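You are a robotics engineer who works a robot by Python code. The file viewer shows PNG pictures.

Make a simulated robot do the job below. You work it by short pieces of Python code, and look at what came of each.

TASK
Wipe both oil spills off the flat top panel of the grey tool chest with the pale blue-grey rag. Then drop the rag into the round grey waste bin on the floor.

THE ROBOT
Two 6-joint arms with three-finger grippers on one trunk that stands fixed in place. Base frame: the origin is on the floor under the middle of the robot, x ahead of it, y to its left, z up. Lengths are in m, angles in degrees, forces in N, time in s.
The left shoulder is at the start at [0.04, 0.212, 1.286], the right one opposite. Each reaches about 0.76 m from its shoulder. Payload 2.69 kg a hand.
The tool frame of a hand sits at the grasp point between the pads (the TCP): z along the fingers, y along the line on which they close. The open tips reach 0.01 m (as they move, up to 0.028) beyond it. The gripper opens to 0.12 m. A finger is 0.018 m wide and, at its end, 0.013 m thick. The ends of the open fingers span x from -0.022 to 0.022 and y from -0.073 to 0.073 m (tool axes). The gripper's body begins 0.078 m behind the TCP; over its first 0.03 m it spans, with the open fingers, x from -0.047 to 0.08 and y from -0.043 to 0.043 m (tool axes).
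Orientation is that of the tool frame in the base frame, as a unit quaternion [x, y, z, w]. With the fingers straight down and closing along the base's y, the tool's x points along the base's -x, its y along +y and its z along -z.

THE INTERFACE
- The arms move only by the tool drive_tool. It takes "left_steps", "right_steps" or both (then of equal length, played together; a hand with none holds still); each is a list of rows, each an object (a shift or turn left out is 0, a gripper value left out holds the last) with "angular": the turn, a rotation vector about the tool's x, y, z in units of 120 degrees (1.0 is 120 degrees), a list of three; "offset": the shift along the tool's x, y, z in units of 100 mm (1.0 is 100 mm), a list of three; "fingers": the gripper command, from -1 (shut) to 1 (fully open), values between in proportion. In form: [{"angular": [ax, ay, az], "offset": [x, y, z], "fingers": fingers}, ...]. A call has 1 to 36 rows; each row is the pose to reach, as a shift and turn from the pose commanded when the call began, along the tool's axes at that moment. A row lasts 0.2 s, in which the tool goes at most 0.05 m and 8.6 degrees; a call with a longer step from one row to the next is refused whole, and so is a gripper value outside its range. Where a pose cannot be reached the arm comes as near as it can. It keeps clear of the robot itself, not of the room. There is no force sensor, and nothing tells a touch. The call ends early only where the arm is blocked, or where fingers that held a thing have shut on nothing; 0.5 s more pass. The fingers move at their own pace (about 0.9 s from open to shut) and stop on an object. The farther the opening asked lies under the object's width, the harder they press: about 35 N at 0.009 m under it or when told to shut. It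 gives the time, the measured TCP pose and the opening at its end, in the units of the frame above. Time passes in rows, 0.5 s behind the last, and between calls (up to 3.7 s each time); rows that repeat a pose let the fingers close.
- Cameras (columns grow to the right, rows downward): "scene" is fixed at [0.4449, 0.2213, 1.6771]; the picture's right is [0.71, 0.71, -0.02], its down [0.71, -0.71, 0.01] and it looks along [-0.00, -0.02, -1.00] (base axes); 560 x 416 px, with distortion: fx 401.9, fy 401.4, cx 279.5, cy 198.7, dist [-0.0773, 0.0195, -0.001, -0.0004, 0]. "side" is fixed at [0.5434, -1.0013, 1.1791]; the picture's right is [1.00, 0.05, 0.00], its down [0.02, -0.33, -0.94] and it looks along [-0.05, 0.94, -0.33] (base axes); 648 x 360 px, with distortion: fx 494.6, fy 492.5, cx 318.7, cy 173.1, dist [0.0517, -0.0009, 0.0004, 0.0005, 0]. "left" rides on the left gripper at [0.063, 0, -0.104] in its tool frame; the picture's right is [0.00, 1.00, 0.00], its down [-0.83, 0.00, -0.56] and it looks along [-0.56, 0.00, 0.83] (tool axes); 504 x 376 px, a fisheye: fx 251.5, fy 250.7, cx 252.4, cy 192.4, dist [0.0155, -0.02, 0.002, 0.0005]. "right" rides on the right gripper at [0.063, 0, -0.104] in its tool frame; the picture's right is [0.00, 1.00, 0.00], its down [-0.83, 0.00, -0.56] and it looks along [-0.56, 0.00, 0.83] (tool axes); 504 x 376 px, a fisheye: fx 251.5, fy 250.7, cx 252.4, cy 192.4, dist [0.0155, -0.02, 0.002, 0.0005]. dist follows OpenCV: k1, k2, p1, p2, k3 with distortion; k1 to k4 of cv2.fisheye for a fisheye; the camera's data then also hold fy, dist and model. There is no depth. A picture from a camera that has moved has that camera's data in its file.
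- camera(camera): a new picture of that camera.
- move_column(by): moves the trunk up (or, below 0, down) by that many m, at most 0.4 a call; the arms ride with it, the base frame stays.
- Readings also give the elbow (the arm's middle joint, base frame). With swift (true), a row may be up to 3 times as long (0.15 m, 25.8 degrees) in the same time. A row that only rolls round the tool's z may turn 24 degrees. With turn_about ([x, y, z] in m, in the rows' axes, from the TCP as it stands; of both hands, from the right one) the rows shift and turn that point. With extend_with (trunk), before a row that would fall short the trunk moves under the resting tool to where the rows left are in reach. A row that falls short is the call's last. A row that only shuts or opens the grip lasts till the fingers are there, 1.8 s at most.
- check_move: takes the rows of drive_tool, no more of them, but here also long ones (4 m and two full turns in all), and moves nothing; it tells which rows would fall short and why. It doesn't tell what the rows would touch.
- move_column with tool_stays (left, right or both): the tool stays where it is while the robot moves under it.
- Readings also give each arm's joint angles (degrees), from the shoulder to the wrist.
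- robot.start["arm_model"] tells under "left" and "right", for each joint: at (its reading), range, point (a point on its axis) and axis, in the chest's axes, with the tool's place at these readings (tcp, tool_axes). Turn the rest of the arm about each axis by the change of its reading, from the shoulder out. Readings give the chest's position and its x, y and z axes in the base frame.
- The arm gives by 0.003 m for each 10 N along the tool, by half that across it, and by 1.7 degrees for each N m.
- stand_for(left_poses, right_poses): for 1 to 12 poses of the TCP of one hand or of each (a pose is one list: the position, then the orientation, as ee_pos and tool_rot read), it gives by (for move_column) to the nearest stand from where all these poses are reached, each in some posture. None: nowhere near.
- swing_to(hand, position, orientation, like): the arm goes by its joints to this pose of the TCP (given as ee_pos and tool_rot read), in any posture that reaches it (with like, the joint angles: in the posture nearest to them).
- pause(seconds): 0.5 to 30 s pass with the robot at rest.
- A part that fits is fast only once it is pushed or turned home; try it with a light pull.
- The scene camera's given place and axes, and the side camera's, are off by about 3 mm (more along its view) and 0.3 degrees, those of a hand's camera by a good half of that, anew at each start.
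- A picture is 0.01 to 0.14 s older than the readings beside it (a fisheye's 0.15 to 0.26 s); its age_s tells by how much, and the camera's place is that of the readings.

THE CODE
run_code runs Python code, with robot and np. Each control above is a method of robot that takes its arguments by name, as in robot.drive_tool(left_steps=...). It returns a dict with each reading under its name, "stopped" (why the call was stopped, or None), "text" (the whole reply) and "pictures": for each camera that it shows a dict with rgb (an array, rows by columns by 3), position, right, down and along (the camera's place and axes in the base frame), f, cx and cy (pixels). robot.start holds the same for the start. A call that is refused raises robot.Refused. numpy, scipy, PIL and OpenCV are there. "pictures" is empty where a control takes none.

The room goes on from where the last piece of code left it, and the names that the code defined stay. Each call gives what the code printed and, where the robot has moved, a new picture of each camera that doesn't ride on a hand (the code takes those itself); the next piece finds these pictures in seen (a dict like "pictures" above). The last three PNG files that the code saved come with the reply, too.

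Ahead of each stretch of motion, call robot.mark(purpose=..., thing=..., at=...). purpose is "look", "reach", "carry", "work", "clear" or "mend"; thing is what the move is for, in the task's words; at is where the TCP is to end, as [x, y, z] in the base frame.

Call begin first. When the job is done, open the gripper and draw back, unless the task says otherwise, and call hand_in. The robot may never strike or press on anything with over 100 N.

Request:
begin()

```text
The code runs in /workdir/runs/start0.
time: 0.0
left_ee_pos: [0.2886, 0.3781, 1.0887]
left_tool_rot: [0.0, 1.0, -0.001, -0.001]
left_opening: 0.1202
left_joint angles: [-10.8, 112.9, 0.0, 124.8, 102.9, -68.1, 34.5]
left_elbow: [0.0875, 0.4804, 1.3917]
right_ee_pos: [0.4542, -0.2121, 0.9108]
right_tool_rot: [0.0, 1.0, -0.001, -0.001]
right_opening: 0.1202
right_joint angles: [33.6, 0.0, 0.0, 81.1, 0.0, -114.6, 0.0]
right_elbow: [0.2289, -0.2109, 1.0545]
trunk travel left (down, up): [-0.412, 0.085]
chest position: [0.0004, 0.0001, 1.2848]
chest axes: [[1.0, 0.0, -0.0002], [0.0, 1.0, -0.0002], [0.0002, 0.0002, 1.0]]
at 0 s; pictures: scene, side
```

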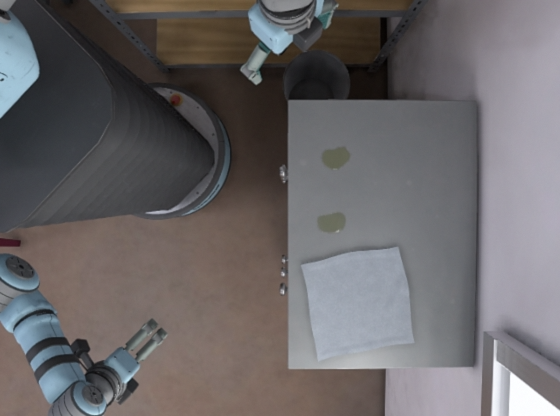

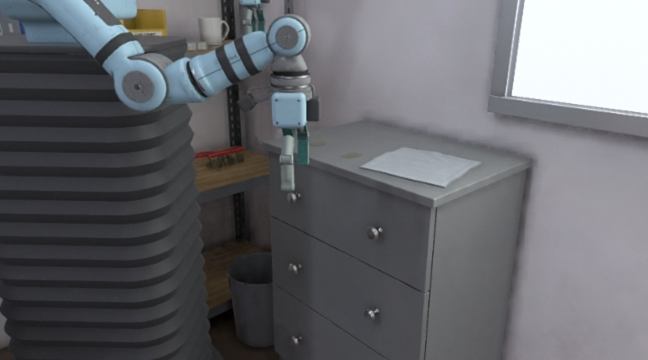

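```python
import cv2, json
from PIL import Image
print(robot.start.keys())
print(robot.start['text'])
print(robot.start['arm_model'])
for k,v in robot.start['pictures'].items():
    print(k,{a:b for a,b in v.items() if a!='rgb'})
P0=robot.start['pictures']
def save(p,name,s=2,crop=None):
    im=np.array(p['rgb'] if isinstance(p,dict) else p).astype(np.uint8)
    if crop: im=im[crop[1]:crop[3],crop[0]:crop[2]]
    Image.fromarray(cv2.resize(im,None,fx=s,fy=s,interpolation=cv2.INTER_CUBIC)).save(name)
save(P0['scene'],'a.png',3,(230,0,530,416))
save(P0['side'],'b.png',3,(180,60,560,360))
r=robot.camera(camera='left'); print(r['text']); 
L0=r['pictures']['left']
print({a:b for a,b in L0.items() if a!='rgb'})
save(L0,'c.png',2)
```

```text
dict_keys(['stopped', 'text', 'time', 'left_ee_pos', 'left_tool_rot', 'left_opening', 'left_joint angles', 'left_elbow', 'right_ee_pos', 'right_tool_rot', 'right_opening', 'right_joint angles', 'right_elbow', 'trunk travel left (down, up)', 'chest position', 'chest axes', 'pictures', 'arm_model'])
time: 0.0
left_ee_pos: [0.2886, 0.3781, 1.0887]
left_tool_rot: [0.0, 1.0, -0.001, -0.001]
left_opening: 0.1202
left_joint angles: [-10.8, 112.9, 0.0, 124.8, 102.9, -68.1, 34.5]
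left_elbow: [0.0875, 0.4804, 1.3917]
right_ee_pos: [0.4542, -0.2121, 0.9108]
right_tool_rot: [0.0, 1.0, -0.001, -0.001]
right_opening: 0.1202
right_joint angles: [33.6, 0.0, 0.0, 81.1, 0.0, -114.6, 0.0]
right_elbow: [0.2289, -0.2109, 1.0545]
trunk travel left (down, up): [-0.412, 0.085]
chest position: [0.0004, 0.0001, 1.2848]
chest axes: [[1.0, 0.0, -0.0002], [0.0, 1.0, -0.0002], [0.0002, 0.0002, 1.0]]
{'left': {'at': [-10.84, 112.9, 0.0, 124.76, 102.88, -68.13, 34.47], 'range': [[-66.0, 170.0], [-23.0, 147.0], [0.0, 0.0], [2.0, 144.0], [-164.0, 164.0], [-115.0, 115.0], [-172.0, 172.0]], 'point': [[0.0398, 0.1472, 0.0001], [0.0398, 0.2119, 0.0001], [0.0462, 0.2929, 0.0338], [0.0884, 0.4819, 0.107], [0.1641, 0.4627, 0.0843], [0.2884, 0.3774, 0.0238], [0.2884, 0.3774, -0.0312]], 'axis': [[0.0, -1.0, -0.0002], [0.9822, 0.0, -0.1879], [0.0, 0.0, 0.0], [-0.1731, 0.3893, -0.9047], [-0.7652, 0.5252, 0.3723], [-0.5659, -0.8245, -0.0001], [-0.0002, 0.0, 1.0]], 'slides': [False, False, False, False, False, False, False], 'tcp': [0.2885, 0.3774, -0.1966], 'tool_axes': [[-1.0, 0.0, -0.0002], [0.0, 1.0, 0.0], [0.0002, 0.0, -1.0]]}, 'right': {'at': [33.56, 0.0, 0.0, 81.09, 0.0, -114.64, 0.01], 'range': [[-66.0, 170.0], [-23.0, 147.0], [0.0, 0.0], [2.0, 144.0], [-164.0, 164.0], [-115.0, 115.0], [-172.0, 172.0]], 'point': [[0.0398, -0.1476, 0.0001], [0.0398, -0.2123, 0.0001], [0.0884, -0.2123, -0.0732], [0.225, -0.2123, -0.2289], [0.306, -0.2123, -0.2222], [0.4536, -0.2123, -0.1544], [0.4536, -0.2123, -0.2094]], 'axis': [[0.0, -1.0, -0.0002], [-0.8333, 0.0001, -0.5529], [0.0, 0.0, 0.0], [0.0, -1.0, -0.0001], [0.9089, -0.0001, 0.4171], [0.0, -1.0, -0.0001], [0.0002, 0.0001, -1.0]], 'slides': [False, False, False, False, False, False, False], 'tcp': [0.4537, -0.2122, -0.3748], 'tool_axes':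 [[-1.0, 0.0003, -0.0002], [0.0003, 1.0, 0.0001], [0.0002, 0.0001, -1.0]]}}
scene {'position': array([0.4449, 0.2213, 1.6771]), 'right': array([ 0.707 ,  0.707 , -0.0158]), 'down': array([ 0.7072, -0.7069,  0.0132]), 'along': array([-0.0019, -0.0205, -0.9998]), 'f': 401.9, 'cx': 279.5, 'cy': 198.7, 'fy': 401.4, 'dist': array([-0.0773,  0.0195, -0.001 , -0.0004,  0.    ]), 'model': 'radial', 'age_s': 0.02}
right {'position': array([ 0.391 , -0.2116,  1.0141]), 'right': array([-4.5e-03,  1.0e+00,  4.0e-04]), 'down': array([0.8318, 0.0035, 0.555 ]), 'along': array([ 0.555 ,  0.0028, -0.8318]), 'f': 251.5, 'cx': 252.4, 'cy': 192.4, 'fy': 250.7, 'dist': array([ 0.0155, -0.02  ,  0.002 ,  0.0005]), 'model': 'fisheye', 'age_s': 0.179}
left {'position': array([0.226 , 0.3795, 1.1925]), 'right': array([ 4.7e-03,  1.0e+00, -9.0e-04]), 'down': array([ 0.8316, -0.0034,  0.5554]), 'along': array([ 0.5554, -0.0033, -0.8316]), 'f': 251.5, 'cx': 252.4, 'cy': 192.4, 'fy': 250.7, 'dist': array([ 0.0155, -0.02  ,  0.002 ,  0.0005]), 'model': 'fisheye', 'age_s': 0.24}
side {'position': array([ 0.5434, -1.0013,  1.1791]), 'right': array([0.9986, 0.0527, 0.    ]), 'down': array([ 0.0173, -0.3271, -0.9448]), 'along': array([-0.0498,  0.9435, -0.3275]), 'f': 494.6, 'cx': 318.7, 'cy': 173.1, 'fy': 492.5, 'dist': array([ 0.0517, -0.0009,  0.0004,  0.0005,  0.    ]), 'model': 'radial', 'age_s': 0.022}
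taken
{'position': array([0.226 , 0.3795, 1.1925]), 'right': array([ 4.7e-03,  1.0e+00, -9.0e-04]), 'down': array([ 0.8316, -0.0034,  0.5554]), 'along': array([ 0.5554, -0.0033, -0.8316]), 'f': 251.5, 'cx': 252.4, 'cy': 192.4, 'fy': 250.7, 'dist': array([ 0.0155, -0.02  ,  0.002 ,  0.0005]), 'model': 'fisheye', 'age_s': 0.24}
at 0 s; pictures: a.png, b.png, c.png
```

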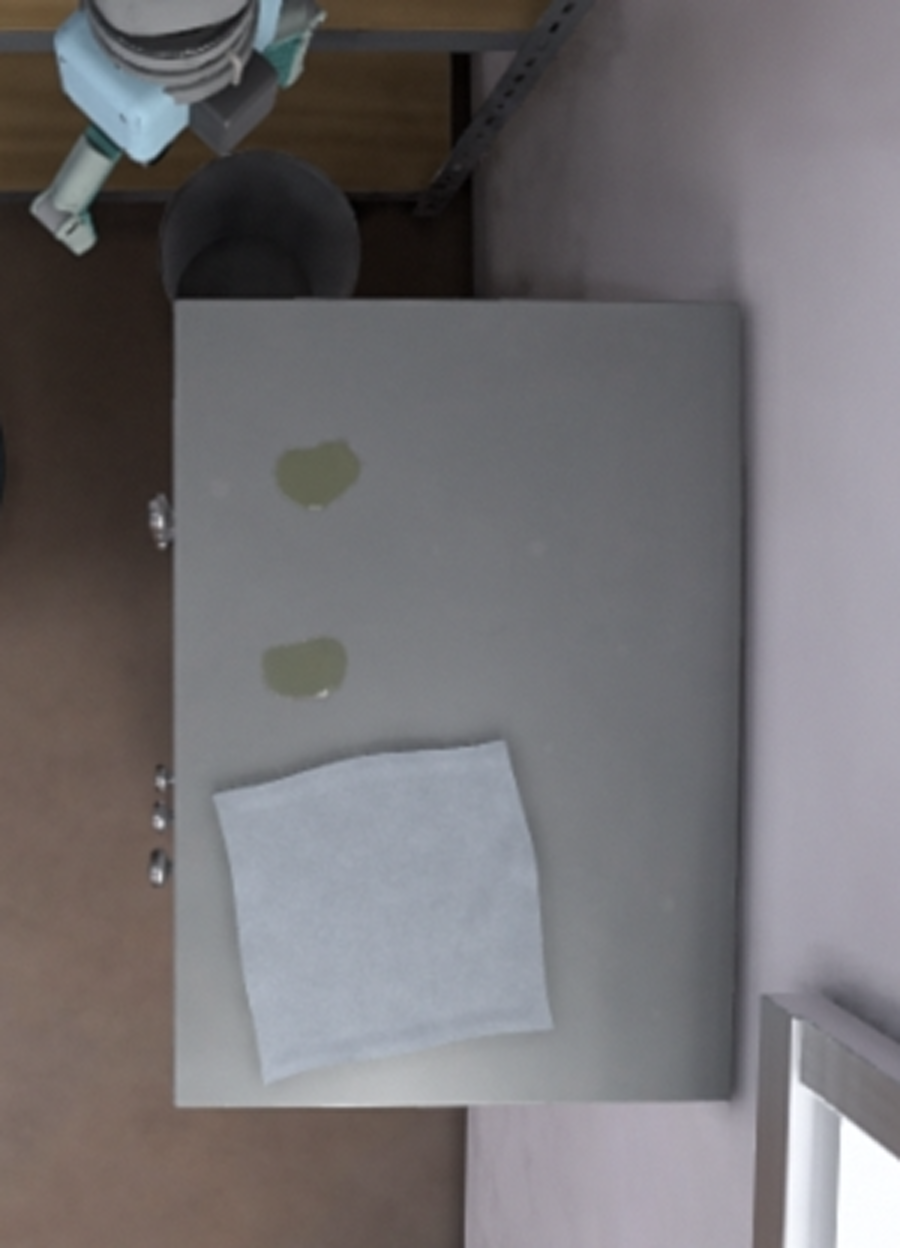

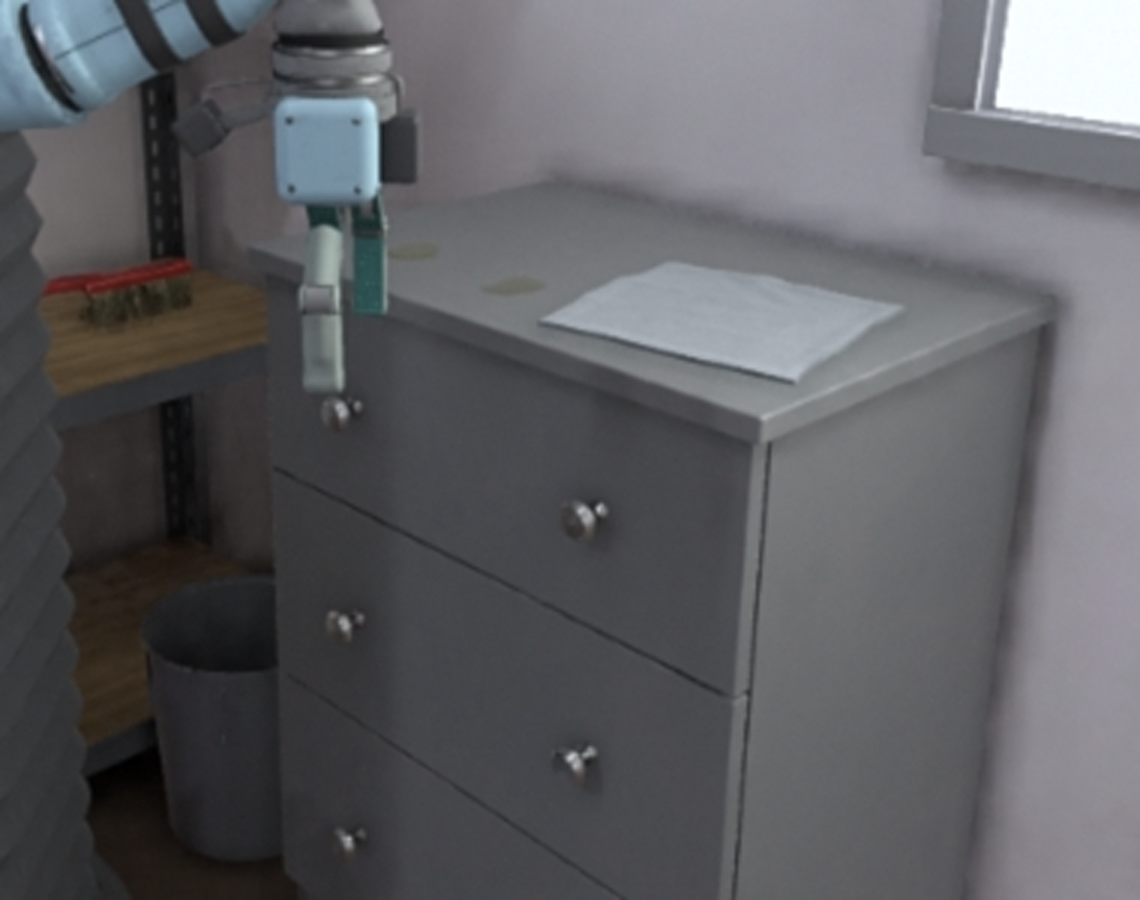

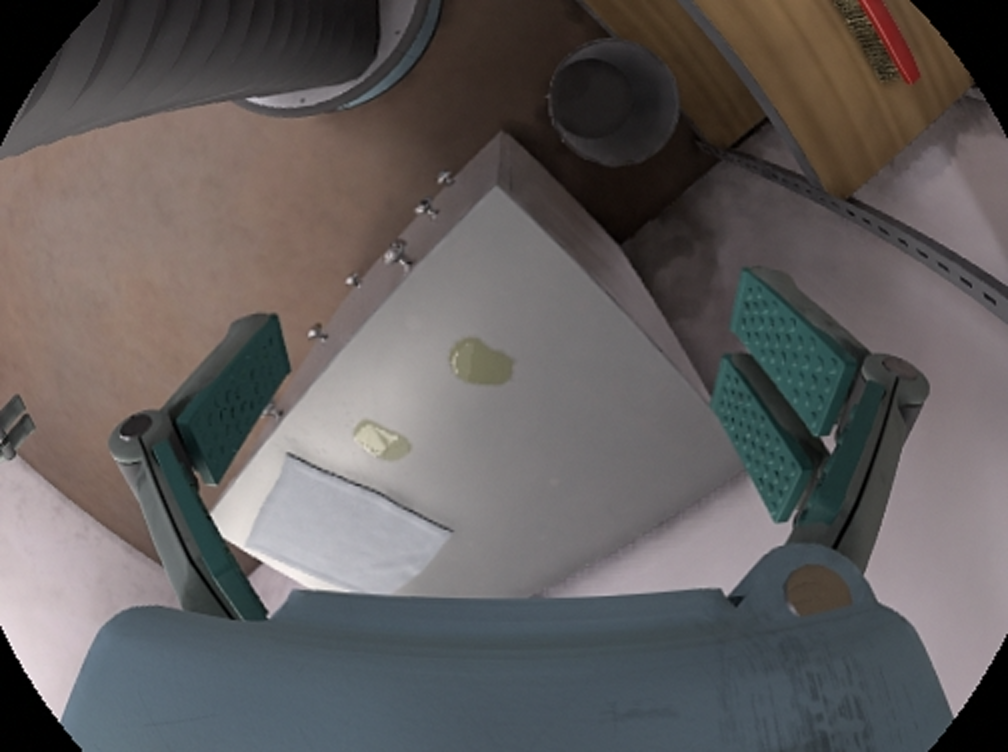

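```python
from scipy.spatial.transform import Rotation as Ro, Slerp
def KD(p):
    return np.array([[p['f'],0,p['cx']],[0,p['fy'],p['cy']],[0,0,1.]]),np.array(p['dist'],float)
def Rc(p): return np.array([p['right'],p['down'],p['along']]).T
def ray(p,uv):
    K,D=KD(p); a=np.array(uv,float).reshape(-1,1,2)
    n=(cv2.fisheye.undistortPoints(a,K,D) if p['model']=='fisheye' else cv2.undistortPoints(a,K,D)).reshape(2)
    d=Rc(p)@np.array([n[0],n[1],1]); return np.array(p['position']),d/np.linalg.norm(d)
def onz(p,uv,z):
    o,d=ray(p,uv); return o+d*(z-o[2])/d[2]
def tri(*obs):
    A=np.zeros((3,3));b=np.zeros(3);rs=[ray(p,uv) for p,uv in obs]
    for o,d in rs:
        M=np.eye(3)-np.outer(d,d);A+=M;b+=M@o
    x=np.linalg.solve(A,b)
    return x.round(4),[round(float(np.linalg.norm(np.cross(x-o,d))),4) for o,d in rs]
def proj(p,X):
    K,D=KD(p); X=np.array(X,float).reshape(-1,3)
    c=(X-p['position'])@Rc(p)
    if p['model']=='fisheye': return cv2.fisheye.projectPoints(c.reshape(-1,1,3),np.zeros(3),np.zeros(3),K,D)[0].reshape(-1,2)
    return cv2.projectPoints(c,np.zeros(3),np.zeros(3),K,D)[0].reshape(-1,2)
S,D_=P0['scene'],P0['side']
sc=lambda x,y:(S,(230+(x+.5)/3-.5,(y+.5)/3-.5))
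sd=lambda x,y:(D_,(180+(x+.5)/3-.5,60+(y+.5)/3-.5))
lf=lambda x,y:(L0,((x+.5)/2-.5,(y+.5)/2-.5))
print('near left corner',tri(sc(174,299),sd(249,249),lf(497,186)),tri(sc(174,299),sd(249,249)))
print('near right',tri(sc(177,1106),sd(762,418)),tri(sc(177,1106),sd(762,418),lf(211,518)))
print('far right',tri(sc(733,1100),sd(1052,297)))
print('far left',tri(sc(740,304),sd(553,181)))
print('rag1',tri(sc(214,794),sd(541,320),lf(288,454)),tri(sc(214,794),sd(541,320)))
print('rag2',tri(sc(504,740),sd(671,262),lf(453,532)),tri(sc(504,740),sd(671,262)))
print('rag3',tri(sc(553,1028),sd(903,307)))
print('rag4',tri(sc(265,1083),sd(796,379)))
print('spillA',tri(sc(317,473),sd(410,252),lf(481,362)))
print('spillB',tri(sc(305,668),sd(513,287),lf(382,440)))
R0=P0['right']
save(R0,'a.png',2)
save(P0['side'],'b.png',6,(340,130,500,210))
save(P0['scene'],'c.png',6,(280,230,440,380))
```

```text
near left corner (array([0.3044, 0.3718, 0.7932]), [0.0034, 0.004, 0.0009]) (array([0.3049, 0.371 , 0.7938]), [0.0036, 0.0036])
near right (array([ 0.7272, -0.0508,  0.797 ]), [0.001, 0.001]) (array([ 0.7275, -0.0468,  0.7904]), [0.0057, 0.0052, 0.0078])
far right (array([1.021 , 0.2459, 0.796 ]), [0.0011, 0.0011])
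far left (array([0.6048, 0.6661, 0.7954]), [0.0059, 0.0059])
rag1 (array([0.58  , 0.1355, 0.8021]), [0.002, 0.0035, 0.0017]) (array([0.5806, 0.1351, 0.8034]), [0.0026, 0.0026])
rag2 (array([0.7028, 0.3131, 0.8013]), [0.0025, 0.0035, 0.0012]) (array([0.7029, 0.3124, 0.8024]), [0.0029, 0.0029])
rag3 (array([0.8807, 0.1886, 0.8023]), [0.0007, 0.0007])
rag4 (array([0.7597, 0.0094, 0.8032]), [0.002, 0.002])
spillA (array([0.4651, 0.3548, 0.7968]), [0.0012, 0.0005, 0.0011])
spillB (array([0.5607, 0.2476, 0.796 ]), [0.0008, 0.0013, 0.0011])
at 0 s; pictures: a.png, b.png, c.png
```

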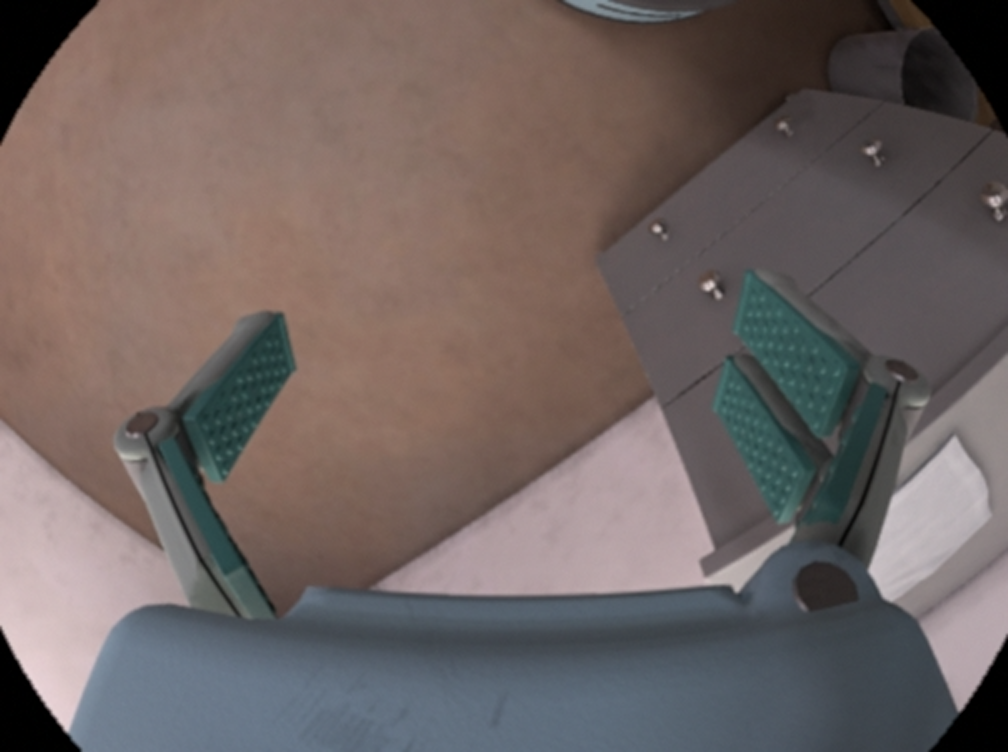

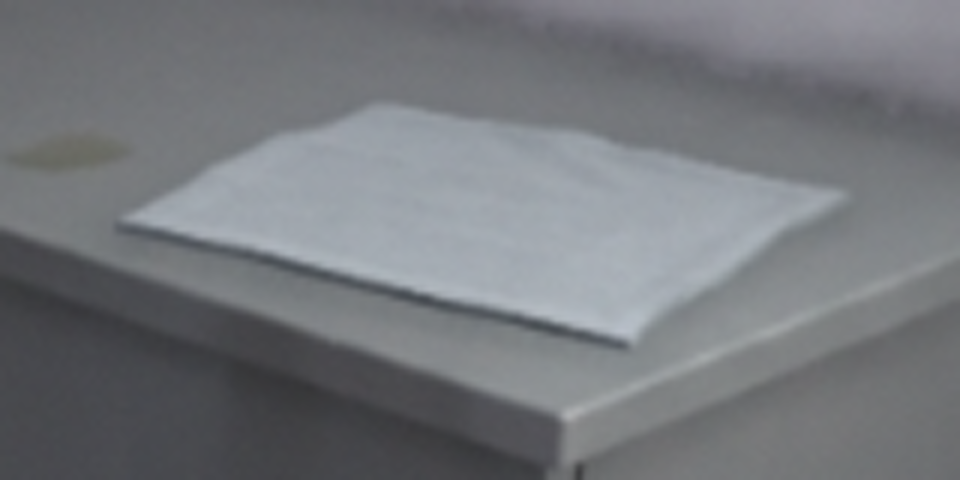

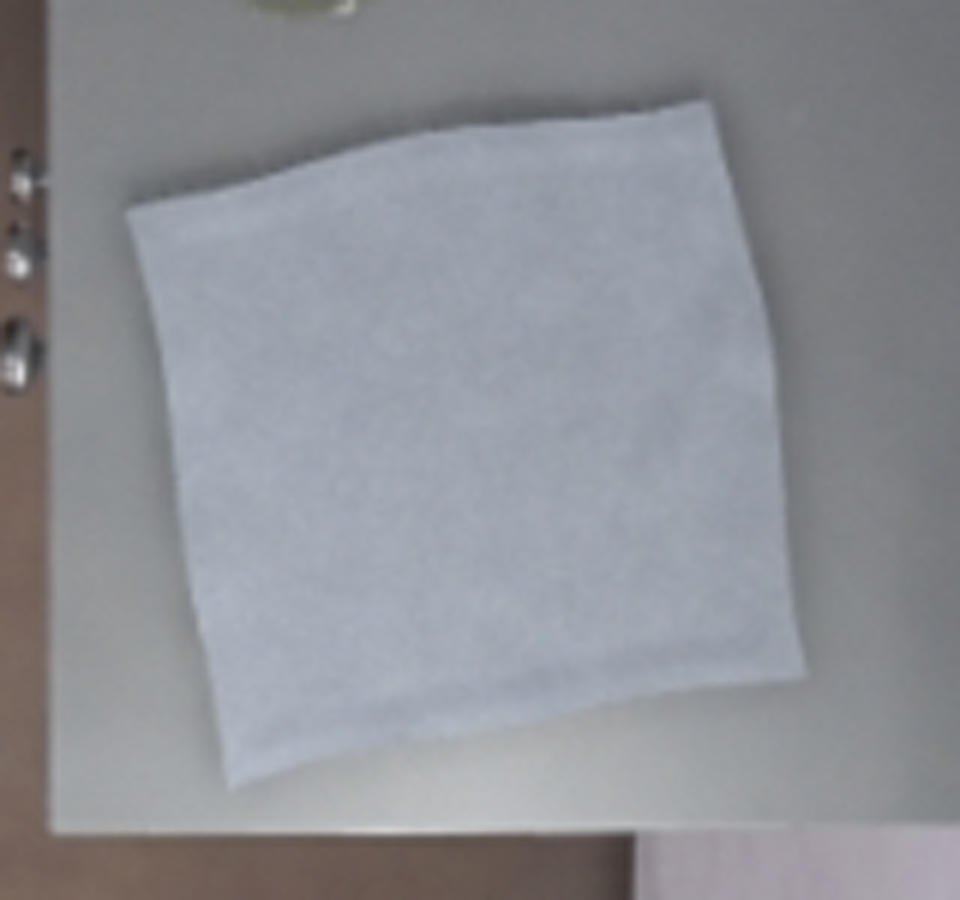

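```python
from scipy.optimize import least_squares
save(L0,'a.png',5,(250,0,450,130))
save(D_,'b.png',6,(190,230,300,360))
save(S,'c.png',5,(230,0,430,130))
obs=[lf(548,103),lf(615,40),lf(680,102),lf(615,166),lf(567,57),lf(661,147),sc(161,245),sc(260,151),sc(360,247),sd(141,635),sd(205,581),sd(230,673)]
def res(v):
    return [np.linalg.norm(onz(p,uv,v[2])[:2]-v[:2])-v[3] for p,uv in obs]
s=least_squares(res,[0.25,0.55,0.27,0.11]);print(s.x,np.round(s.fun,4))
ZT=0.796
for nm,pts in dict(A=[(275,470),(300,445),(345,441),(360,468),(340,495),(315,507),(285,495)],B=[(262,660),(285,646),(335,638),(347,660),(335,690),(300,699),(270,688)]).items():
    print(nm,[onz(*sc(*q),ZT).round(3)[:2].tolist() for q in pts])
def Rdown(yaw,tilt=0):
    # yaw about base z ; tilt: fingers lean outward (along -tool x)
    return Ro.from_euler('z',yaw,degrees=True)*Ro.from_euler('y',-tilt,degrees=True)*Ro.from_quat([0,1,0,0])
for yaw in (-45,0,45):
  for p in ([0.73,0.16,0.81],[0.69,0.19,0.81],[0.66,0.21,0.81]):
    print(yaw,p,robot.stand_for(left_poses=[p+list(Rdown(yaw).as_quat())])['text'])
```

```text
[0.24533544 0.57236494 0.26799018 0.11758048] [ 0.0019  0.001   0.0035 -0.0001  0.0015 -0.0006 -0.0015 -0.0014 -0.0004
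 -0.0001 -0.0019 -0.0019]
A [[0.442, 0.334], [0.442, 0.36], [0.463, 0.385], [0.485, 0.379], [0.489, 0.354], [0.482, 0.335], [0.46, 0.326]]
B [[0.534, 0.229], [0.539, 0.248], [0.56, 0.278], [0.578, 0.273], [0.587, 0.251], [0.574, 0.228], [0.553, 0.218]]
-45 [0.73, 0.16, 0.81] by: None
-45 [0.69, 0.19, 0.81] by: None
-45 [0.66, 0.21, 0.81] by: None
0 [0.73, 0.16, 0.81] by: None
0 [0.69, 0.19, 0.81] by: None
0 [0.66, 0.21, 0.81] by: None
45 [0.73, 0.16, 0.81] by: None
45 [0.69, 0.19, 0.81] by: None
45 [0.66, 0.21, 0.81] by: None
at 0 s; pictures: scene, side, a.png, b.png, c.png
```

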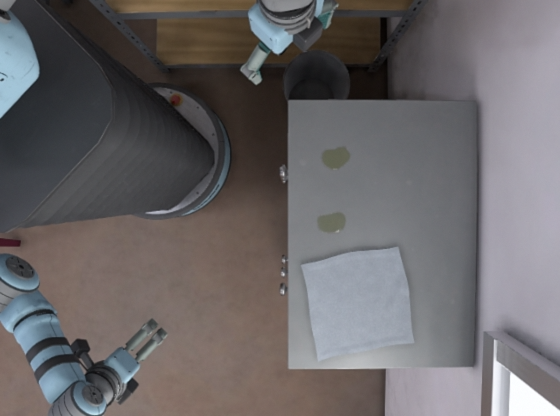

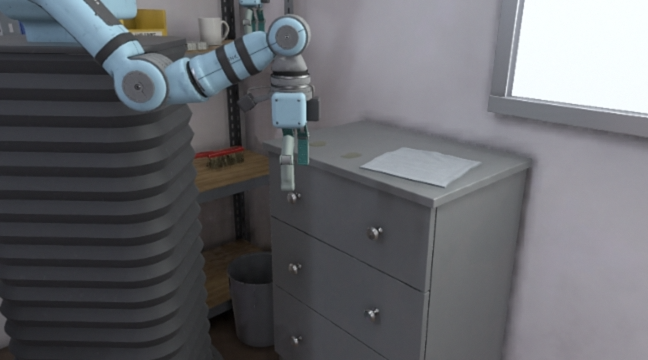

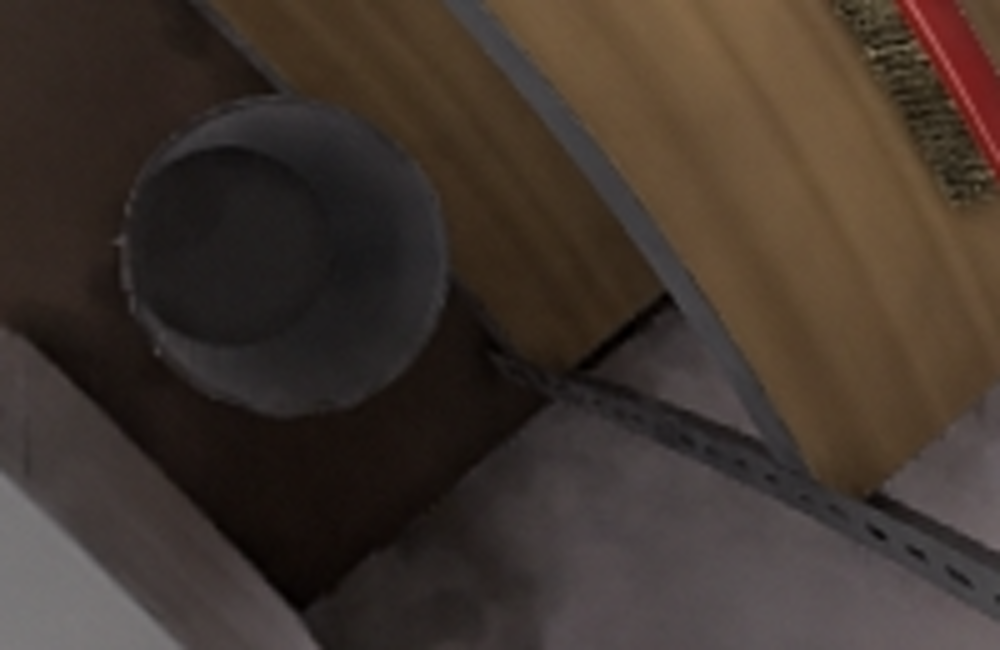

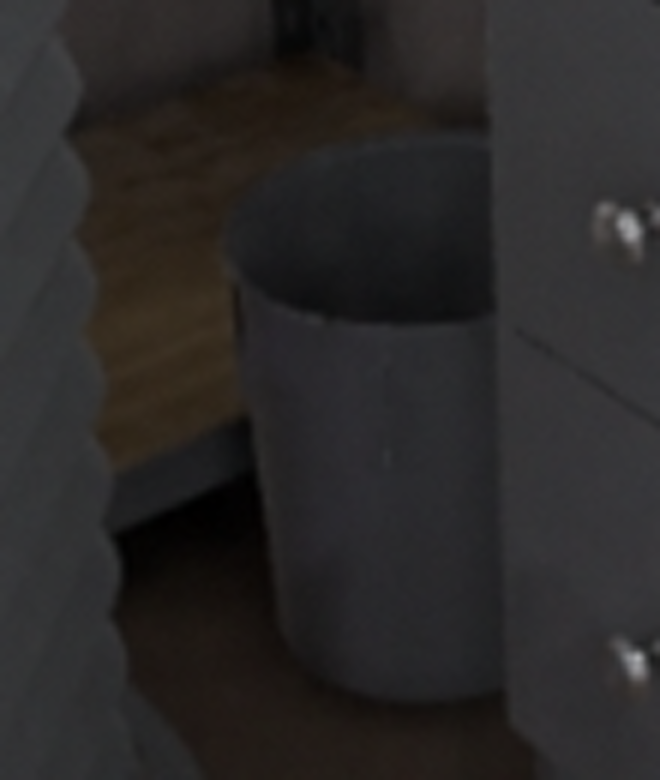

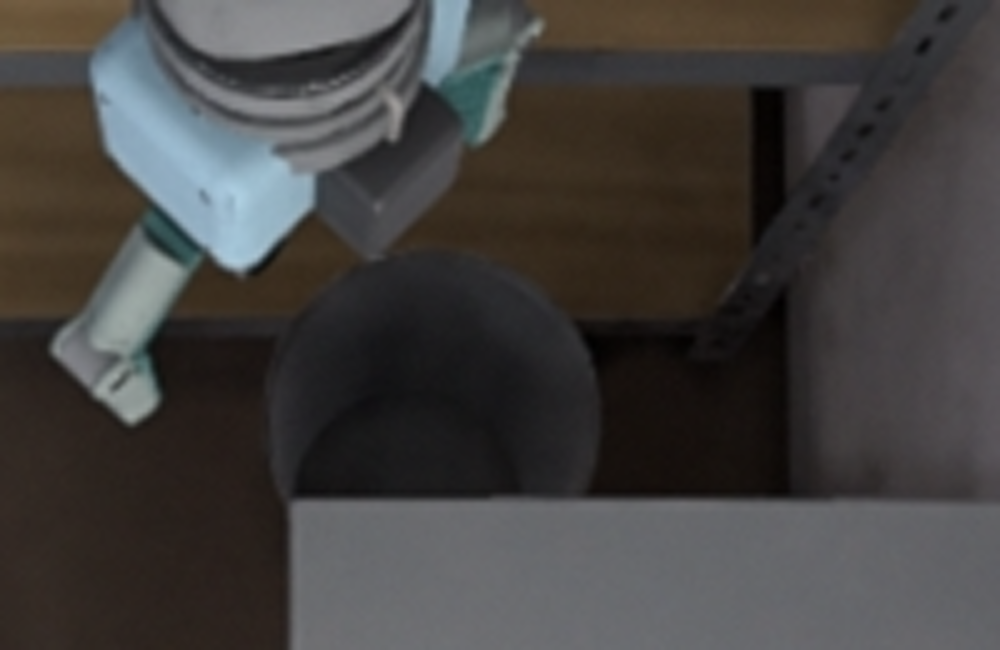

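```python
AM=robot.start['arm_model']['left']
at=np.array(AM['at']);PT=np.array(AM['point']);AX=np.array(AM['axis']);RG=np.array(AM['range'])
def fk(q,cz=1.2848):
    R=np.eye(3);t=np.array([0,0,cz]);pts=[]
    for i in range(7):
        pts.append(R@PT[i]+t)
        if i==2: continue
        Ri=Ro.from_rotvec(AX[i]/np.linalg.norm(AX[i])*np.radians(q[i]-at[i])).as_matrix()
        t=t+R@(PT[i]-Ri@PT[i]);R=R@Ri
    return R@np.array(AM['tcp'])+t,R@np.array(AM['tool_axes']).T,np.array(pts)
idx=[0,1,3,4,5,6]
def ik(p,Rt,cz,q0):
    q0=np.array(q0,float)
    def f(v):
        q=np.zeros(7);q[idx]=v
        a,b,_=fk(q,cz)
        return np.r_[(a-p)*1000,Ro.from_matrix(b@Rt.as_matrix().T).as_rotvec()*200,(v-q0[idx])*1e-3]
    s=least_squares(f,np.clip(q0[idx],RG[idx,0]+.01,RG[idx,1]-.01),bounds=(RG[idx,0],RG[idx,1]))
    q=np.zeros(7);q[idx]=s.x
    return q,np.linalg.norm(s.fun[:6])
lf5=lambda x,y:(L0,(250+(x+.5)/5-.5,(y+.5)/5-.5))
sc5=lambda x,y:(S,(230+(x+.5)/5-.5,(y+.5)/5-.5))
uv=lambda p:(round((p[0]+p[1])/2**.5,3),round((p[1]-p[0])/2**.5,3))
for o in (lf5(492,355),sc5(705,360)):
    p=onz(*o,0);print('post foot',p,uv(p))
p=onz(S,(166,71),0);print('other post foot',p,uv(p))
print('bin',uv([0.245,0.572]),'chest corner',uv([0.305,0.372]),uv([0.727,-0.051]),uv([1.021,0.246]))
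for z in (0.55,0.6,0.65,0.7):
    print(z,uv(onz(*sc5(700,55),z)),uv(onz(*lf5(640,200),z)))
for cz in (1.28,1.2,1.15,1.1,1.05,1.0):
    print('cz',cz)
    for p,yaw,tl in (([0.66,0.17,0.82],0,25),([0.67,0.17,0.82],0,30),([0.56,0.25,0.82],0,15),([0.465,0.355,0.82],0,0),([0.42,0.40,0.82],0,0),([0.245,0.572,1.0],45,0),([0.245,0.572,0.6],45,0),([0.245,0.572,0.5],45,0)):
        q,e=ik(np.array(p),Rdown(yaw,tl),cz,[40,40,0,70,40,-80,0])
        el=fk(q,cz)[2][3]
        print('  ',p,tl,q.round(0),round(e,1),el.round(3),uv(el))
```

```text
post foot [0.32512305 0.83292739 0.        ] (np.float64(0.819), np.float64(0.359))
post foot [0.33483897 0.83348833 0.        ] (np.float64(0.826), np.float64(0.353))
other post foot [-0.27972374  0.22964777  0.        ] (np.float64(-0.035), np.float64(0.36))
bin (0.578, 0.231) chest corner (0.479, 0.047) (0.478, -0.55) (0.896, -0.548)
0.55 (np.float64(0.709), np.float64(0.36)) (np.float64(0.625), np.float64(0.367))
0.6 (np.float64(0.698), np.float64(0.337)) (np.float64(0.609), np.float64(0.346))
0.65 (np.float64(0.687), np.float64(0.314)) (np.float64(0.594), np.float64(0.326))
0.7 (np.float64(0.677), np.float64(0.291)) (np.float64(0.579), np.float64(0.306))
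cz 1.28
   [0.66, 0.17, 0.82] 25 [ 56.  -4.   0.  12.  -5. -37.   5.] 46.1 [0.298 0.192 1.141] (np.float64(0.347), np.float64(-0.075))
   [0.67, 0.17, 0.82] 30 [ 55.  -4.   0.  12.  -6. -32.   6.] 46.0 [0.296 0.192 1.137] (np.float64(0.345), np.float64(-0.074))
   [0.56, 0.25, 0.82] 15 [ 47.   4.   0.  33.   4. -65.  -4.] 0.0 [0.273 0.234 1.102] (np.float64(0.358), np.float64(-0.028))
   [0.465, 0.355, 0.82] 0 [ 38.  18.   0.  48.  14. -88. -12.] 0.0 [0.234 0.301 1.077] (np.float64(0.378), np.float64(0.047))
   [0.42, 0.4, 0.82] 0 [ 28.  26.   0.  61.  23. -91. -12.] 0.0 [0.188 0.339 1.06 ] (np.float64(0.373), np.float64(0.107))
   [0.245, 0.572, 1.0] 0 [-15.  90.   0.  77.  94. -81.  31.] 29.1 [0.067 0.505 1.273] (np.float64(0.404), np.float64(0.31))
   [0.245, 0.572, 0.6] 0 [ 16.  33.   0.  12.  49. -34.  -5.] 70.8 [0.132 0.374 1.052] (np.float64(0.357), np.float64(0.171))
   [0.245, 0.572, 0.5] 0 [ 11.  28.   0.  12.  45. -23.  -1.] 145.1 [0.118 0.35  1.032] (np.float64(0.331), np.float64(0.164))
cz 1.2
   [0.66, 0.17, 0.82] 25 [ 65.  -4.   0.  12.  -4. -49.   5.] 18.8 [0.316 0.19  1.101] (np.float64(0.358), np.float64(-0.089))
   [0.67, 0.17, 0.82] 30 [ 64.  -4.   0.  12.  -5. -43.   6.] 16.5 [0.314 0.19  1.096] (np.float64(0.357), np.float64(-0.088))
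   [0.56, 0.25, 0.82] 15 [ 44.   5.   0.  57.   4. -87.  -3.] 0.0 [0.264 0.237 1.011] (np.float64(0.354), np.float64(-0.019))
   [0.465, 0.355, 0.82] 0 [  38.   20.    0.   67.   16. -106.   -8.] 0.0 [0.231 0.313 1.001] (np.float64(0.385), np.float64(0.058))
   [0.42, 0.4, 0.82] 0 [  29.   30.    0.   77.   27. -107.   -7.] 0.0 [0.188 0.359 0.992] (np.float64(0.387), np.float64(0.121))
   [0.245, 0.572, 1.0] 0 [   5.   90.    0.   76.   90. -102.   31.] 33.7 [0.067 0.505 1.202] (np.float64(0.405), np.float64(0.309))
   [0.245, 0.572, 0.6] 0 [ 21.  39.   0.  12.  50. -47.  -8.] 21.4 [0.146 0.397 0.997] (np.float64(0.384), np.float64(0.178))
   [0.245, 0.572, 0.5] 0 [ 15.  32.   0.  12.  48. -31.  -4.] 84.7 [0.129 0.368 0.967] (np.float64(0.351), np.float64(0.169))
cz 1.15
   [0.66, 0.17, 0.82] 25 [ 70.  -4.   0.  12.  -4. -56.   5.] 7.3 [0.324 0.189 1.078] (np.float64(0.363), np.float64(-0.095))
   [0.67, 0.17, 0.82] 30 [ 69.  -4.   0.  12.  -4. -51.   6.] 3.9 [0.323 0.189 1.073] (np.float64(0.362), np.float64(-0.095))
   [0.56, 0.25, 0.82] 15 [ 47.   5.   0.  65.   4. -97.  -2.] 0.0 [0.271 0.239 0.97 ] (np.float64(0.36), np.float64(-0.023))
   [0.465, 0.355, 0.82] 0 [  41.   22.    0.   73.   18. -115.   -7.] 0.3 [0.24  0.32  0.963] (np.float64(0.396), np.float64(0.056))
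   [0.42, 0.4, 0.82] 0 [  32.   33.    0.   83.   31. -115.   -4.] 3.8 [0.194 0.371 0.956] (np.float64(0.399), np.float64(0.125))
   [0.245, 0.572, 1.0] 0 [  17.   90.    0.   77.   87. -112.   32.] 27.6 [0.066 0.505 1.158] (np.float64(0.404), np.float64(0.31))
   [0.245, 0.572, 0.6] 0 [ 14.  44.   0.  28.  51. -60.   0.] 0.0 [0.119 0.416 0.953] (np.float64(0.378), np.float64(0.21))
   [0.245, 0.572, 0.5] 0 [ 17.  35.   0.  12.  49. -38.  -6.] 51.1 [0.137 0.382 0.93 ] (np.float64(0.367), np.float64(0.173))
cz 1.1
   [0.66, 0.17, 0.82] 25 [ 74.  -5.   0.  15.  -3. -65.   5.] 0.0 [0.329 0.189 1.049] (np.float64(0.366), np.float64(-0.099))
   [0.67, 0.17, 0.82] 30 [ 67.  -5.   0.  29.  -4. -66.   4.] 0.0 [0.32  0.188 1.013] (np.float64(0.359), np.float64(-0.093))
   [0.56, 0.25, 0.82] 15 [  51.    5.    0.   70.    5. -105.   -2.] 0.0 [0.283 0.24  0.936] (np.float64(0.369), np.float64(-0.031))
   [0.465, 0.355, 0.82] 0 [  45.   24.    0.   72.   22. -115.   -7.] 30.7 [0.249 0.331 0.931] (np.float64(0.41), np.float64(0.058))
   [0.42, 0.4, 0.82] 0 [  31.   40.    0.   90.   43. -115.    2.] 27.1 [0.179 0.4   0.922] (np.float64(0.41), np.float64(0.156))
   [0.245, 0.572, 1.0] 0 [  22.   95.    0.   78.   91. -115.   32.] 15.6 [0.056 0.504 1.134] (np.float64(0.396), np.float64(0.317))
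   [0.245, 0.572, 0.6] 0 [  0.  52.   0.  54.  58. -69.  15.] 0.0 [0.068 0.443 0.92 ] (np.float64(0.361), np.float64(0.265))
   [0.245, 0.572, 0.5] 0 [ 21.  39.   0.  12.  50. -47.  -8.] 21.4 [0.146 0.397 0.897] (np.float64(0.384), np.float64(0.178))
cz 1.05
   [0.66, 0.17, 0.82] 25 [ 74.  -5.   0.  28.  -3. -77.   4.] 0.0 [0.328 0.188 0.996] (np.float64(0.365), np.float64(-0.099))
   [0.67, 0.17, 0.82] 30 [ 69.  -5.   0.  36.  -4. -76.   4.] 0.0 [0.323 0.187 0.973] (np.float64(0.361), np.float64(-0.096))
   [0.56, 0.25, 0.82] 15 [  56.    6.    0.   72.    5. -113.   -2.] 0.0 [0.297 0.24  0.909] (np.float64(0.38), np.float64(-0.04))
   [0.465, 0.355, 0.82] 0 [  42.   32.    0.   84.   36. -115.   -0.] 57.8 [0.228 0.365 0.883] (np.float64(0.419), np.float64(0.097))
   [0.42, 0.4, 0.82] 0 [  31.   48.    0.   97.   55. -115.    9.] 44.2 [0.166 0.429 0.896] (np.float64(0.42), np.float64(0.186))
   [0.245, 0.572, 1.0] 0 [  23.  102.    0.   78.   97. -115.   32.] 0.6 [0.042 0.499 1.117] (np.float64(0.382), np.float64(0.323))
   [0.245, 0.572, 0.6] 0 [ -9.  61.   0.  68.  67. -71.  24.] 0.0 [0.046 0.47  0.908] (np.float64(0.364), np.float64(0.3))
   [0.245, 0.572, 0.5] 0 [ 14.  44.   0.  28.  51. -60.   0.] 0.0 [0.119 0.416 0.853] (np.float64(0.378), np.float64(0.21))
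cz 1.0
   [0.66, 0.17, 0.82] 25 [ 79.  -5.   0.  29.  -3. -83.   4.] 0.0 [0.332 0.188 0.971] (np.float64(0.368), np.float64(-0.102))
   [0.67, 0.17, 0.82] 30 [ 74.  -5.   0.  38.  -3. -82.   4.] 0.0 [0.328 0.187 0.947] (np.float64(0.365), np.float64(-0.1))
   [0.56, 0.25, 0.82] 15 [  63.    6.    0.   67.    4. -115.   -2.] 12.3 [0.313 0.24  0.894] (np.float64(0.391), np.float64(-0.052))
   [0.465, 0.355, 0.82] 0 [  40.   41.    0.   95.   52. -115.    9.] 77.7 [0.205 0.403 0.848] (np.float64(0.429), np.float64(0.14))
   [0.42, 0.4, 0.82] 0 [  33.   55.    0.  102.   65. -115.   14.] 58.7 [0.156 0.451 0.874] (np.float64(0.429), np.float64(0.208))
   [0.245, 0.572, 1.0] 0 [  11.  116.    0.   70.  111. -109.   26.] 0.0 [0.043 0.474 1.133] (np.float64(0.366), np.float64(0.305))
   [0.245, 0.572, 0.6] 0 [-20.  75.   0.  77.  80. -67.  32.] 0.0 [0.039 0.495 0.918] (np.float64(0.378), np.float64(0.322))
   [0.245, 0.572, 0.5] 0 [  0.  52.   0.  54.  58. -69.  15.] 0.0 [0.068 0.443 0.82 ] (np.float64(0.361), np.float64(0.265))
at 0 s; pictures: none, as the robot has not moved
```

```python
st=dict(robot.start)
def pose(r=None):
    r=r or st
    return np.array(r['left_ee_pos']),Ro.from_quat(r['left_tool_rot'])
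def ontooly(p,uv_,y,r=None):
    o,d=ray(p,uv_);P,R=pose(r);o=R.inv().apply(o-P);d=R.inv().apply(d)
    return (o+d*(y-o[1])/d[1]).round(4)
for q in [(744,268),(731,328),(724,357),(711,403),(857,368),(824,436),(783,520),(893,372)]: print(q,ontooly(*lf(*q),0.0601))
for q in [(275,315),(290,368),(215,483),(186,425)]: print(q,ontooly(*lf(*q),-0.0601))
cmd=[np.array(st['left_ee_pos']),Ro.from_quat(st['left_tool_rot'])]
def rows_for(ps,base=None):
    P,R=base or cmd; out=[]
    for p,r,g in ps:
        d={'offset':(R.inv().apply(np.array(p)-P)/0.1).tolist(),'angular':((R.inv()*r).as_rotvec(degrees=True)/120).tolist()}
        if g is not None: d['fingers']=float(np.clip(g/0.06-1,-1,1))
        out.append(d)
    return out
def seg(p0,r0,p1,r1,n,g0=None,g1=None,ease=True):
    sl=Slerp([0,1],Ro.concatenate([r0,r1]));out=[]
    for i in range(1,n+1):
        s=i/n
        if ease: s=0.5*s+0.5*(3*s*s-2*s**3)
        out.append((np.array(p0)*(1-s)+np.array(p1)*s,sl(s),None if g1 is None else (g1 if g0 is None else g0+(g1-g0)*s)))
    return out
def go(ps,**kw):
    global st,cmd
    r=robot.drive_tool(left_steps=rows_for(ps),**kw); st=r
    print(r['text'])
    if r['stopped'] is None: cmd=[np.array(ps[-1][0]),ps[-1][1]]
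    else: cmd=list(pose())
    P,R=pose();print('err',(P-ps[-1][0]).round(4),(R*ps[-1][1].inv()).as_rotvec(degrees=True).round(2))
    return r
def sim(ps,cz,q):
    for p,r,g in ps:
        q,e=ik(np.array(p),r,cz,q);pts=fk(q,cz)[2]
        print(np.round(p,3),q.round(0),round(e,1),'elbow',pts[3].round(3),[float(x) for x in uv(pts[3])],'wrist',[float(x) for x in uv(pts[5])],round(pts[5][2],3))
    return q
ps=seg(cmd[0],cmd[1],[0.652,0.17,1.05],Rdown(-4,28),16,0.12,0.09)
sim(ps,1.2848,st['left_joint angles'])
print(robot.check_move(left_steps=rows_for(ps))['text'])
ps2=seg(cmd[0]-[0,0,.16],cmd[1],[0.652,0.17,0.89],Rdown(-4,28),16,0.12,0.09)
```

```text
(744, 268) [0.0238 0.0601 0.0061]
(731, 328) [0.0068 0.0601 0.0063]
(724, 357) [-0.0021  0.0601  0.0063]
(711, 403) [-0.0179  0.0601  0.007 ]
(857, 368) [ 0.0257  0.0601 -0.0436]
(824, 436) [ 0.0099  0.0601 -0.0422]
(783, 520) [-0.0136  0.0601 -0.0419]
(893, 372) [ 0.0302  0.0601 -0.052 ]
(275, 315) [ 0.0098 -0.0601  0.0095]
(290, 368) [-0.0076 -0.0601  0.0106]
(215, 483) [-0.0057 -0.0601 -0.0381]
(186, 425) [ 0.0105 -0.0601 -0.0388]
[0.302 0.37  1.087] [-16. 120.   0. 123. 107. -59.  33.] 0.0 elbow [0.107 0.465 1.42 ] [0.405, 0.253] wrist [0.473, 0.051] 1.308
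[0.319 0.361 1.085] [-21. 128.   0. 122. 111. -50.  32.] 0.0 elbow [0.131 0.443 1.443] [0.406, 0.22] wrist [0.475, 0.036] 1.306
[0.339 0.349 1.083] [-26. 136.   0. 120. 116. -42.  31.] 0.0 elbow [0.156 0.417 1.461] [0.405, 0.184] wrist [0.477, 0.018] 1.303
[0.362 0.336 1.081] [-30. 143.   0. 118. 122. -35.  28.] 0.0 elbow [0.181 0.389 1.473] [0.403, 0.147] wrist [0.479, -0.003] 1.3
[0.388 0.321 1.078] [-33. 147.   0. 115. 128. -29.  24.] 5.8 elbow [0.198 0.372 1.475] [0.403, 0.123] wrist [0.483, -0.017] 1.296
[0.414 0.306 1.075] [-35. 147.   0. 113. 131. -24.  20.] 21.4 elbow [0.204 0.372 1.47 ] [0.407, 0.118] wrist [0.49, -0.018] 1.29
[0.442 0.29  1.072] [-37. 147.   0. 112. 136. -18.  14.] 37.9 elbow [0.21  0.372 1.464] [0.411, 0.114] wrist [0.496, -0.019] 1.282
[0.47  0.274 1.069] [-39. 147.   0. 110. 146. -13.   3.] 55.2 elbow [0.217 0.372 1.457] [0.416, 0.109] wrist [0.503, -0.019] 1.273
[0.499 0.258 1.066] [-41. 147.   0. 108. 164.  -8. -15.] 73.2 elbow [0.223 0.372 1.451] [0.421, 0.105] wrist [0.507, -0.02] 1.264
[0.526 0.242 1.063] [-42. 147.   0. 110. 164.  -1. -16.] 93.5 elbow [0.224 0.372 1.45 ] [0.421, 0.104] wrist [0.5, -0.019] 1.258
[0.553 0.227 1.061] [-47. 147.   0. 104.  66.  10.  81.] 110.0 elbow [0.238 0.372 1.434] [0.431, 0.095] wrist [0.522, -0.02] 1.243
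[0.578 0.212 1.058] [-49. 147.   0. 102.  80.  14.  67.] 128.3 elbow [0.243 0.372 1.426] [0.435, 0.091] wrist [0.528, -0.019] 1.234
[0.601 0.199 1.055] [-51. 147.   0. 100.  86.  18.  60.] 145.7 elbow [0.248 0.372 1.419] [0.438, 0.088] wrist [0.534, -0.019] 1.226
[0.621 0.187 1.053] [-52. 147.   0.  98.  89.  21.  56.] 161.8 elbow [0.251 0.372 1.414] [0.44, 0.085] wrist [0.538, -0.018] 1.22
[0.639 0.178 1.051] [-53. 147.   0.  97.  91.  24.  54.] 175.8 elbow [0.254 0.372 1.409] [0.442, 0.083] wrist [0.542, -0.018] 1.215
[0.652 0.17  1.05 ] [-54. 147.   0.  96.  92.  25.  52.] 187.0 elbow [0.256 0.372 1.406] [0.443, 0.082] wrist [0.545, -0.017] 1.212
left hand would fall short: row 5, 6, 7, 8, 9, 10, 11, 12, 13, 14, 15, 16 (row 5: joint 2 at its end (1 is at the shoulder); short by 0.012 m and 1.0 degrees; another posture of the arm reaches the last pose; with extend_with the robot looks for a place from which the rows are in reach)
at 0 s; pictures: scene, side
```

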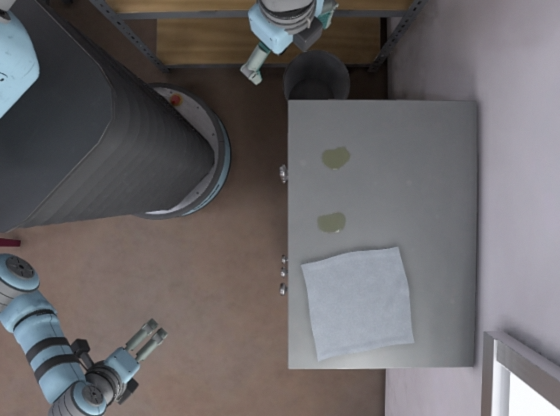

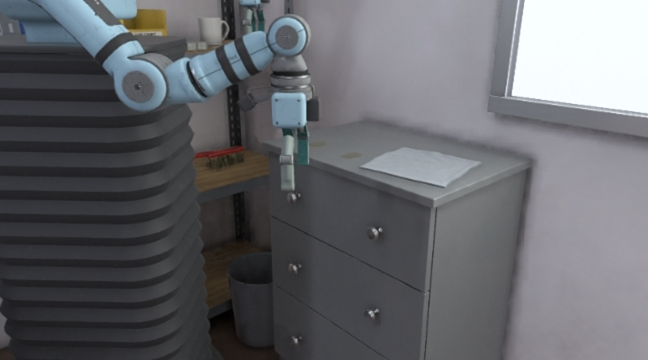

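```python
def onv(p,uv_,v):
    o,d=ray(p,uv_);n=np.array([-1,1,0])/2**.5
    return o+d*(v-o@n)/(d@n)
for q in [(212,191),(268,176),(212,306),(195,52),(215,50),(215,0),(130,0),(150,10)]:
    p=onv(D_,q,0.355);print(q,p.round(3),[float(x) for x in uv(p)])
save(D_,'a.png',5,(80,0,300,120))
pa=np.array([0.655,0.17,1.06]);Ra=Rdown(-4,30)
qa,e=ik(pa,Ra,1.2848,[65,-5,0,35,0,-65,0]);print(qa.round(1),e)
q0=np.array(st['left_joint angles'])
for s in np.linspace(0,1,11):
    p,R,pts=fk(q0*(1-s)+qa*s);print(round(s,1),p.round(3),pts[3].round(3),[float(x) for x in uv(pts[3])])
for cz in (1.08,1.1,1.12):
    print(cz,ik(np.array([0.658,0.17,0.818]),Ra,cz,qa))
```

```text
(212, 191) [0.087 0.589 0.554] [0.478, 0.355]
(268, 176) [0.257 0.76  0.553] [0.719, 0.355]
(212, 306) [0.063 0.565 0.102] [0.443, 0.355]
(195, 52) [0.072 0.574 1.029] [0.457, 0.355]
(215, 50) [0.122 0.625 1.031] [0.528, 0.355]
(215, 0) [0.132 0.634 1.182] [0.541, 0.355]
(130, 0) [-0.059  0.444  1.18 ] [0.272, 0.355]
(150, 10) [-0.02   0.482  1.153] [0.326, 0.355]
[ 64.1  -4.2   0.   49.1  -1.5 -83.2  -0.9] 1.912920695308026e-05
0.0 [0.289 0.377 1.088] [0.088 0.482 1.392] [0.403, 0.278]
0.1 [0.347 0.414 1.097] [0.071 0.499 1.34 ] [0.403, 0.303]
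0.2 [0.393 0.452 1.102] [0.068 0.505 1.284] [0.405, 0.309]
0.3 [0.431 0.484 1.097] [0.079 0.498 1.23 ] [0.409, 0.296]
0.4 [0.466 0.502 1.082] [0.105 0.48  1.182] [0.414, 0.265]
0.5 [0.502 0.499 1.059] [0.141 0.45  1.145] [0.418, 0.218]
0.6 [0.541 0.472 1.036] [0.184 0.411 1.122] [0.42, 0.16]
0.7 [0.581 0.421 1.02 ] [0.228 0.363 1.115] [0.417, 0.096]
0.8 [0.617 0.349 1.017] [0.267 0.309 1.125] [0.407, 0.029]
0.9 [0.644 0.263 1.031] [0.298 0.25  1.148] [0.388, -0.033]
1.0 [0.655 0.17  1.06 ] [0.315 0.191 1.182] [0.357, -0.088]
1.08 (array([ 62.19092517,  -4.06231458,   0.        ,  44.09783686,
        -1.46510507, -76.35042655,  -0.94474594]), np.float64(6.8568444693674365e-06))
1.1 (array([ 61.14089555,  -4.01002611,   0.        ,  41.52960814,
        -1.48459433, -72.73368836,  -0.94010015]), np.float64(1.1266511188216118e-05))
1.12 (array([ 60.54810367,  -3.94550028,   0.        ,  38.01079691,
        -1.48511228, -68.62292613,  -0.90770658]), np.float64(1.8806207526424216e-05))
at 0 s; pictures: a.png
```

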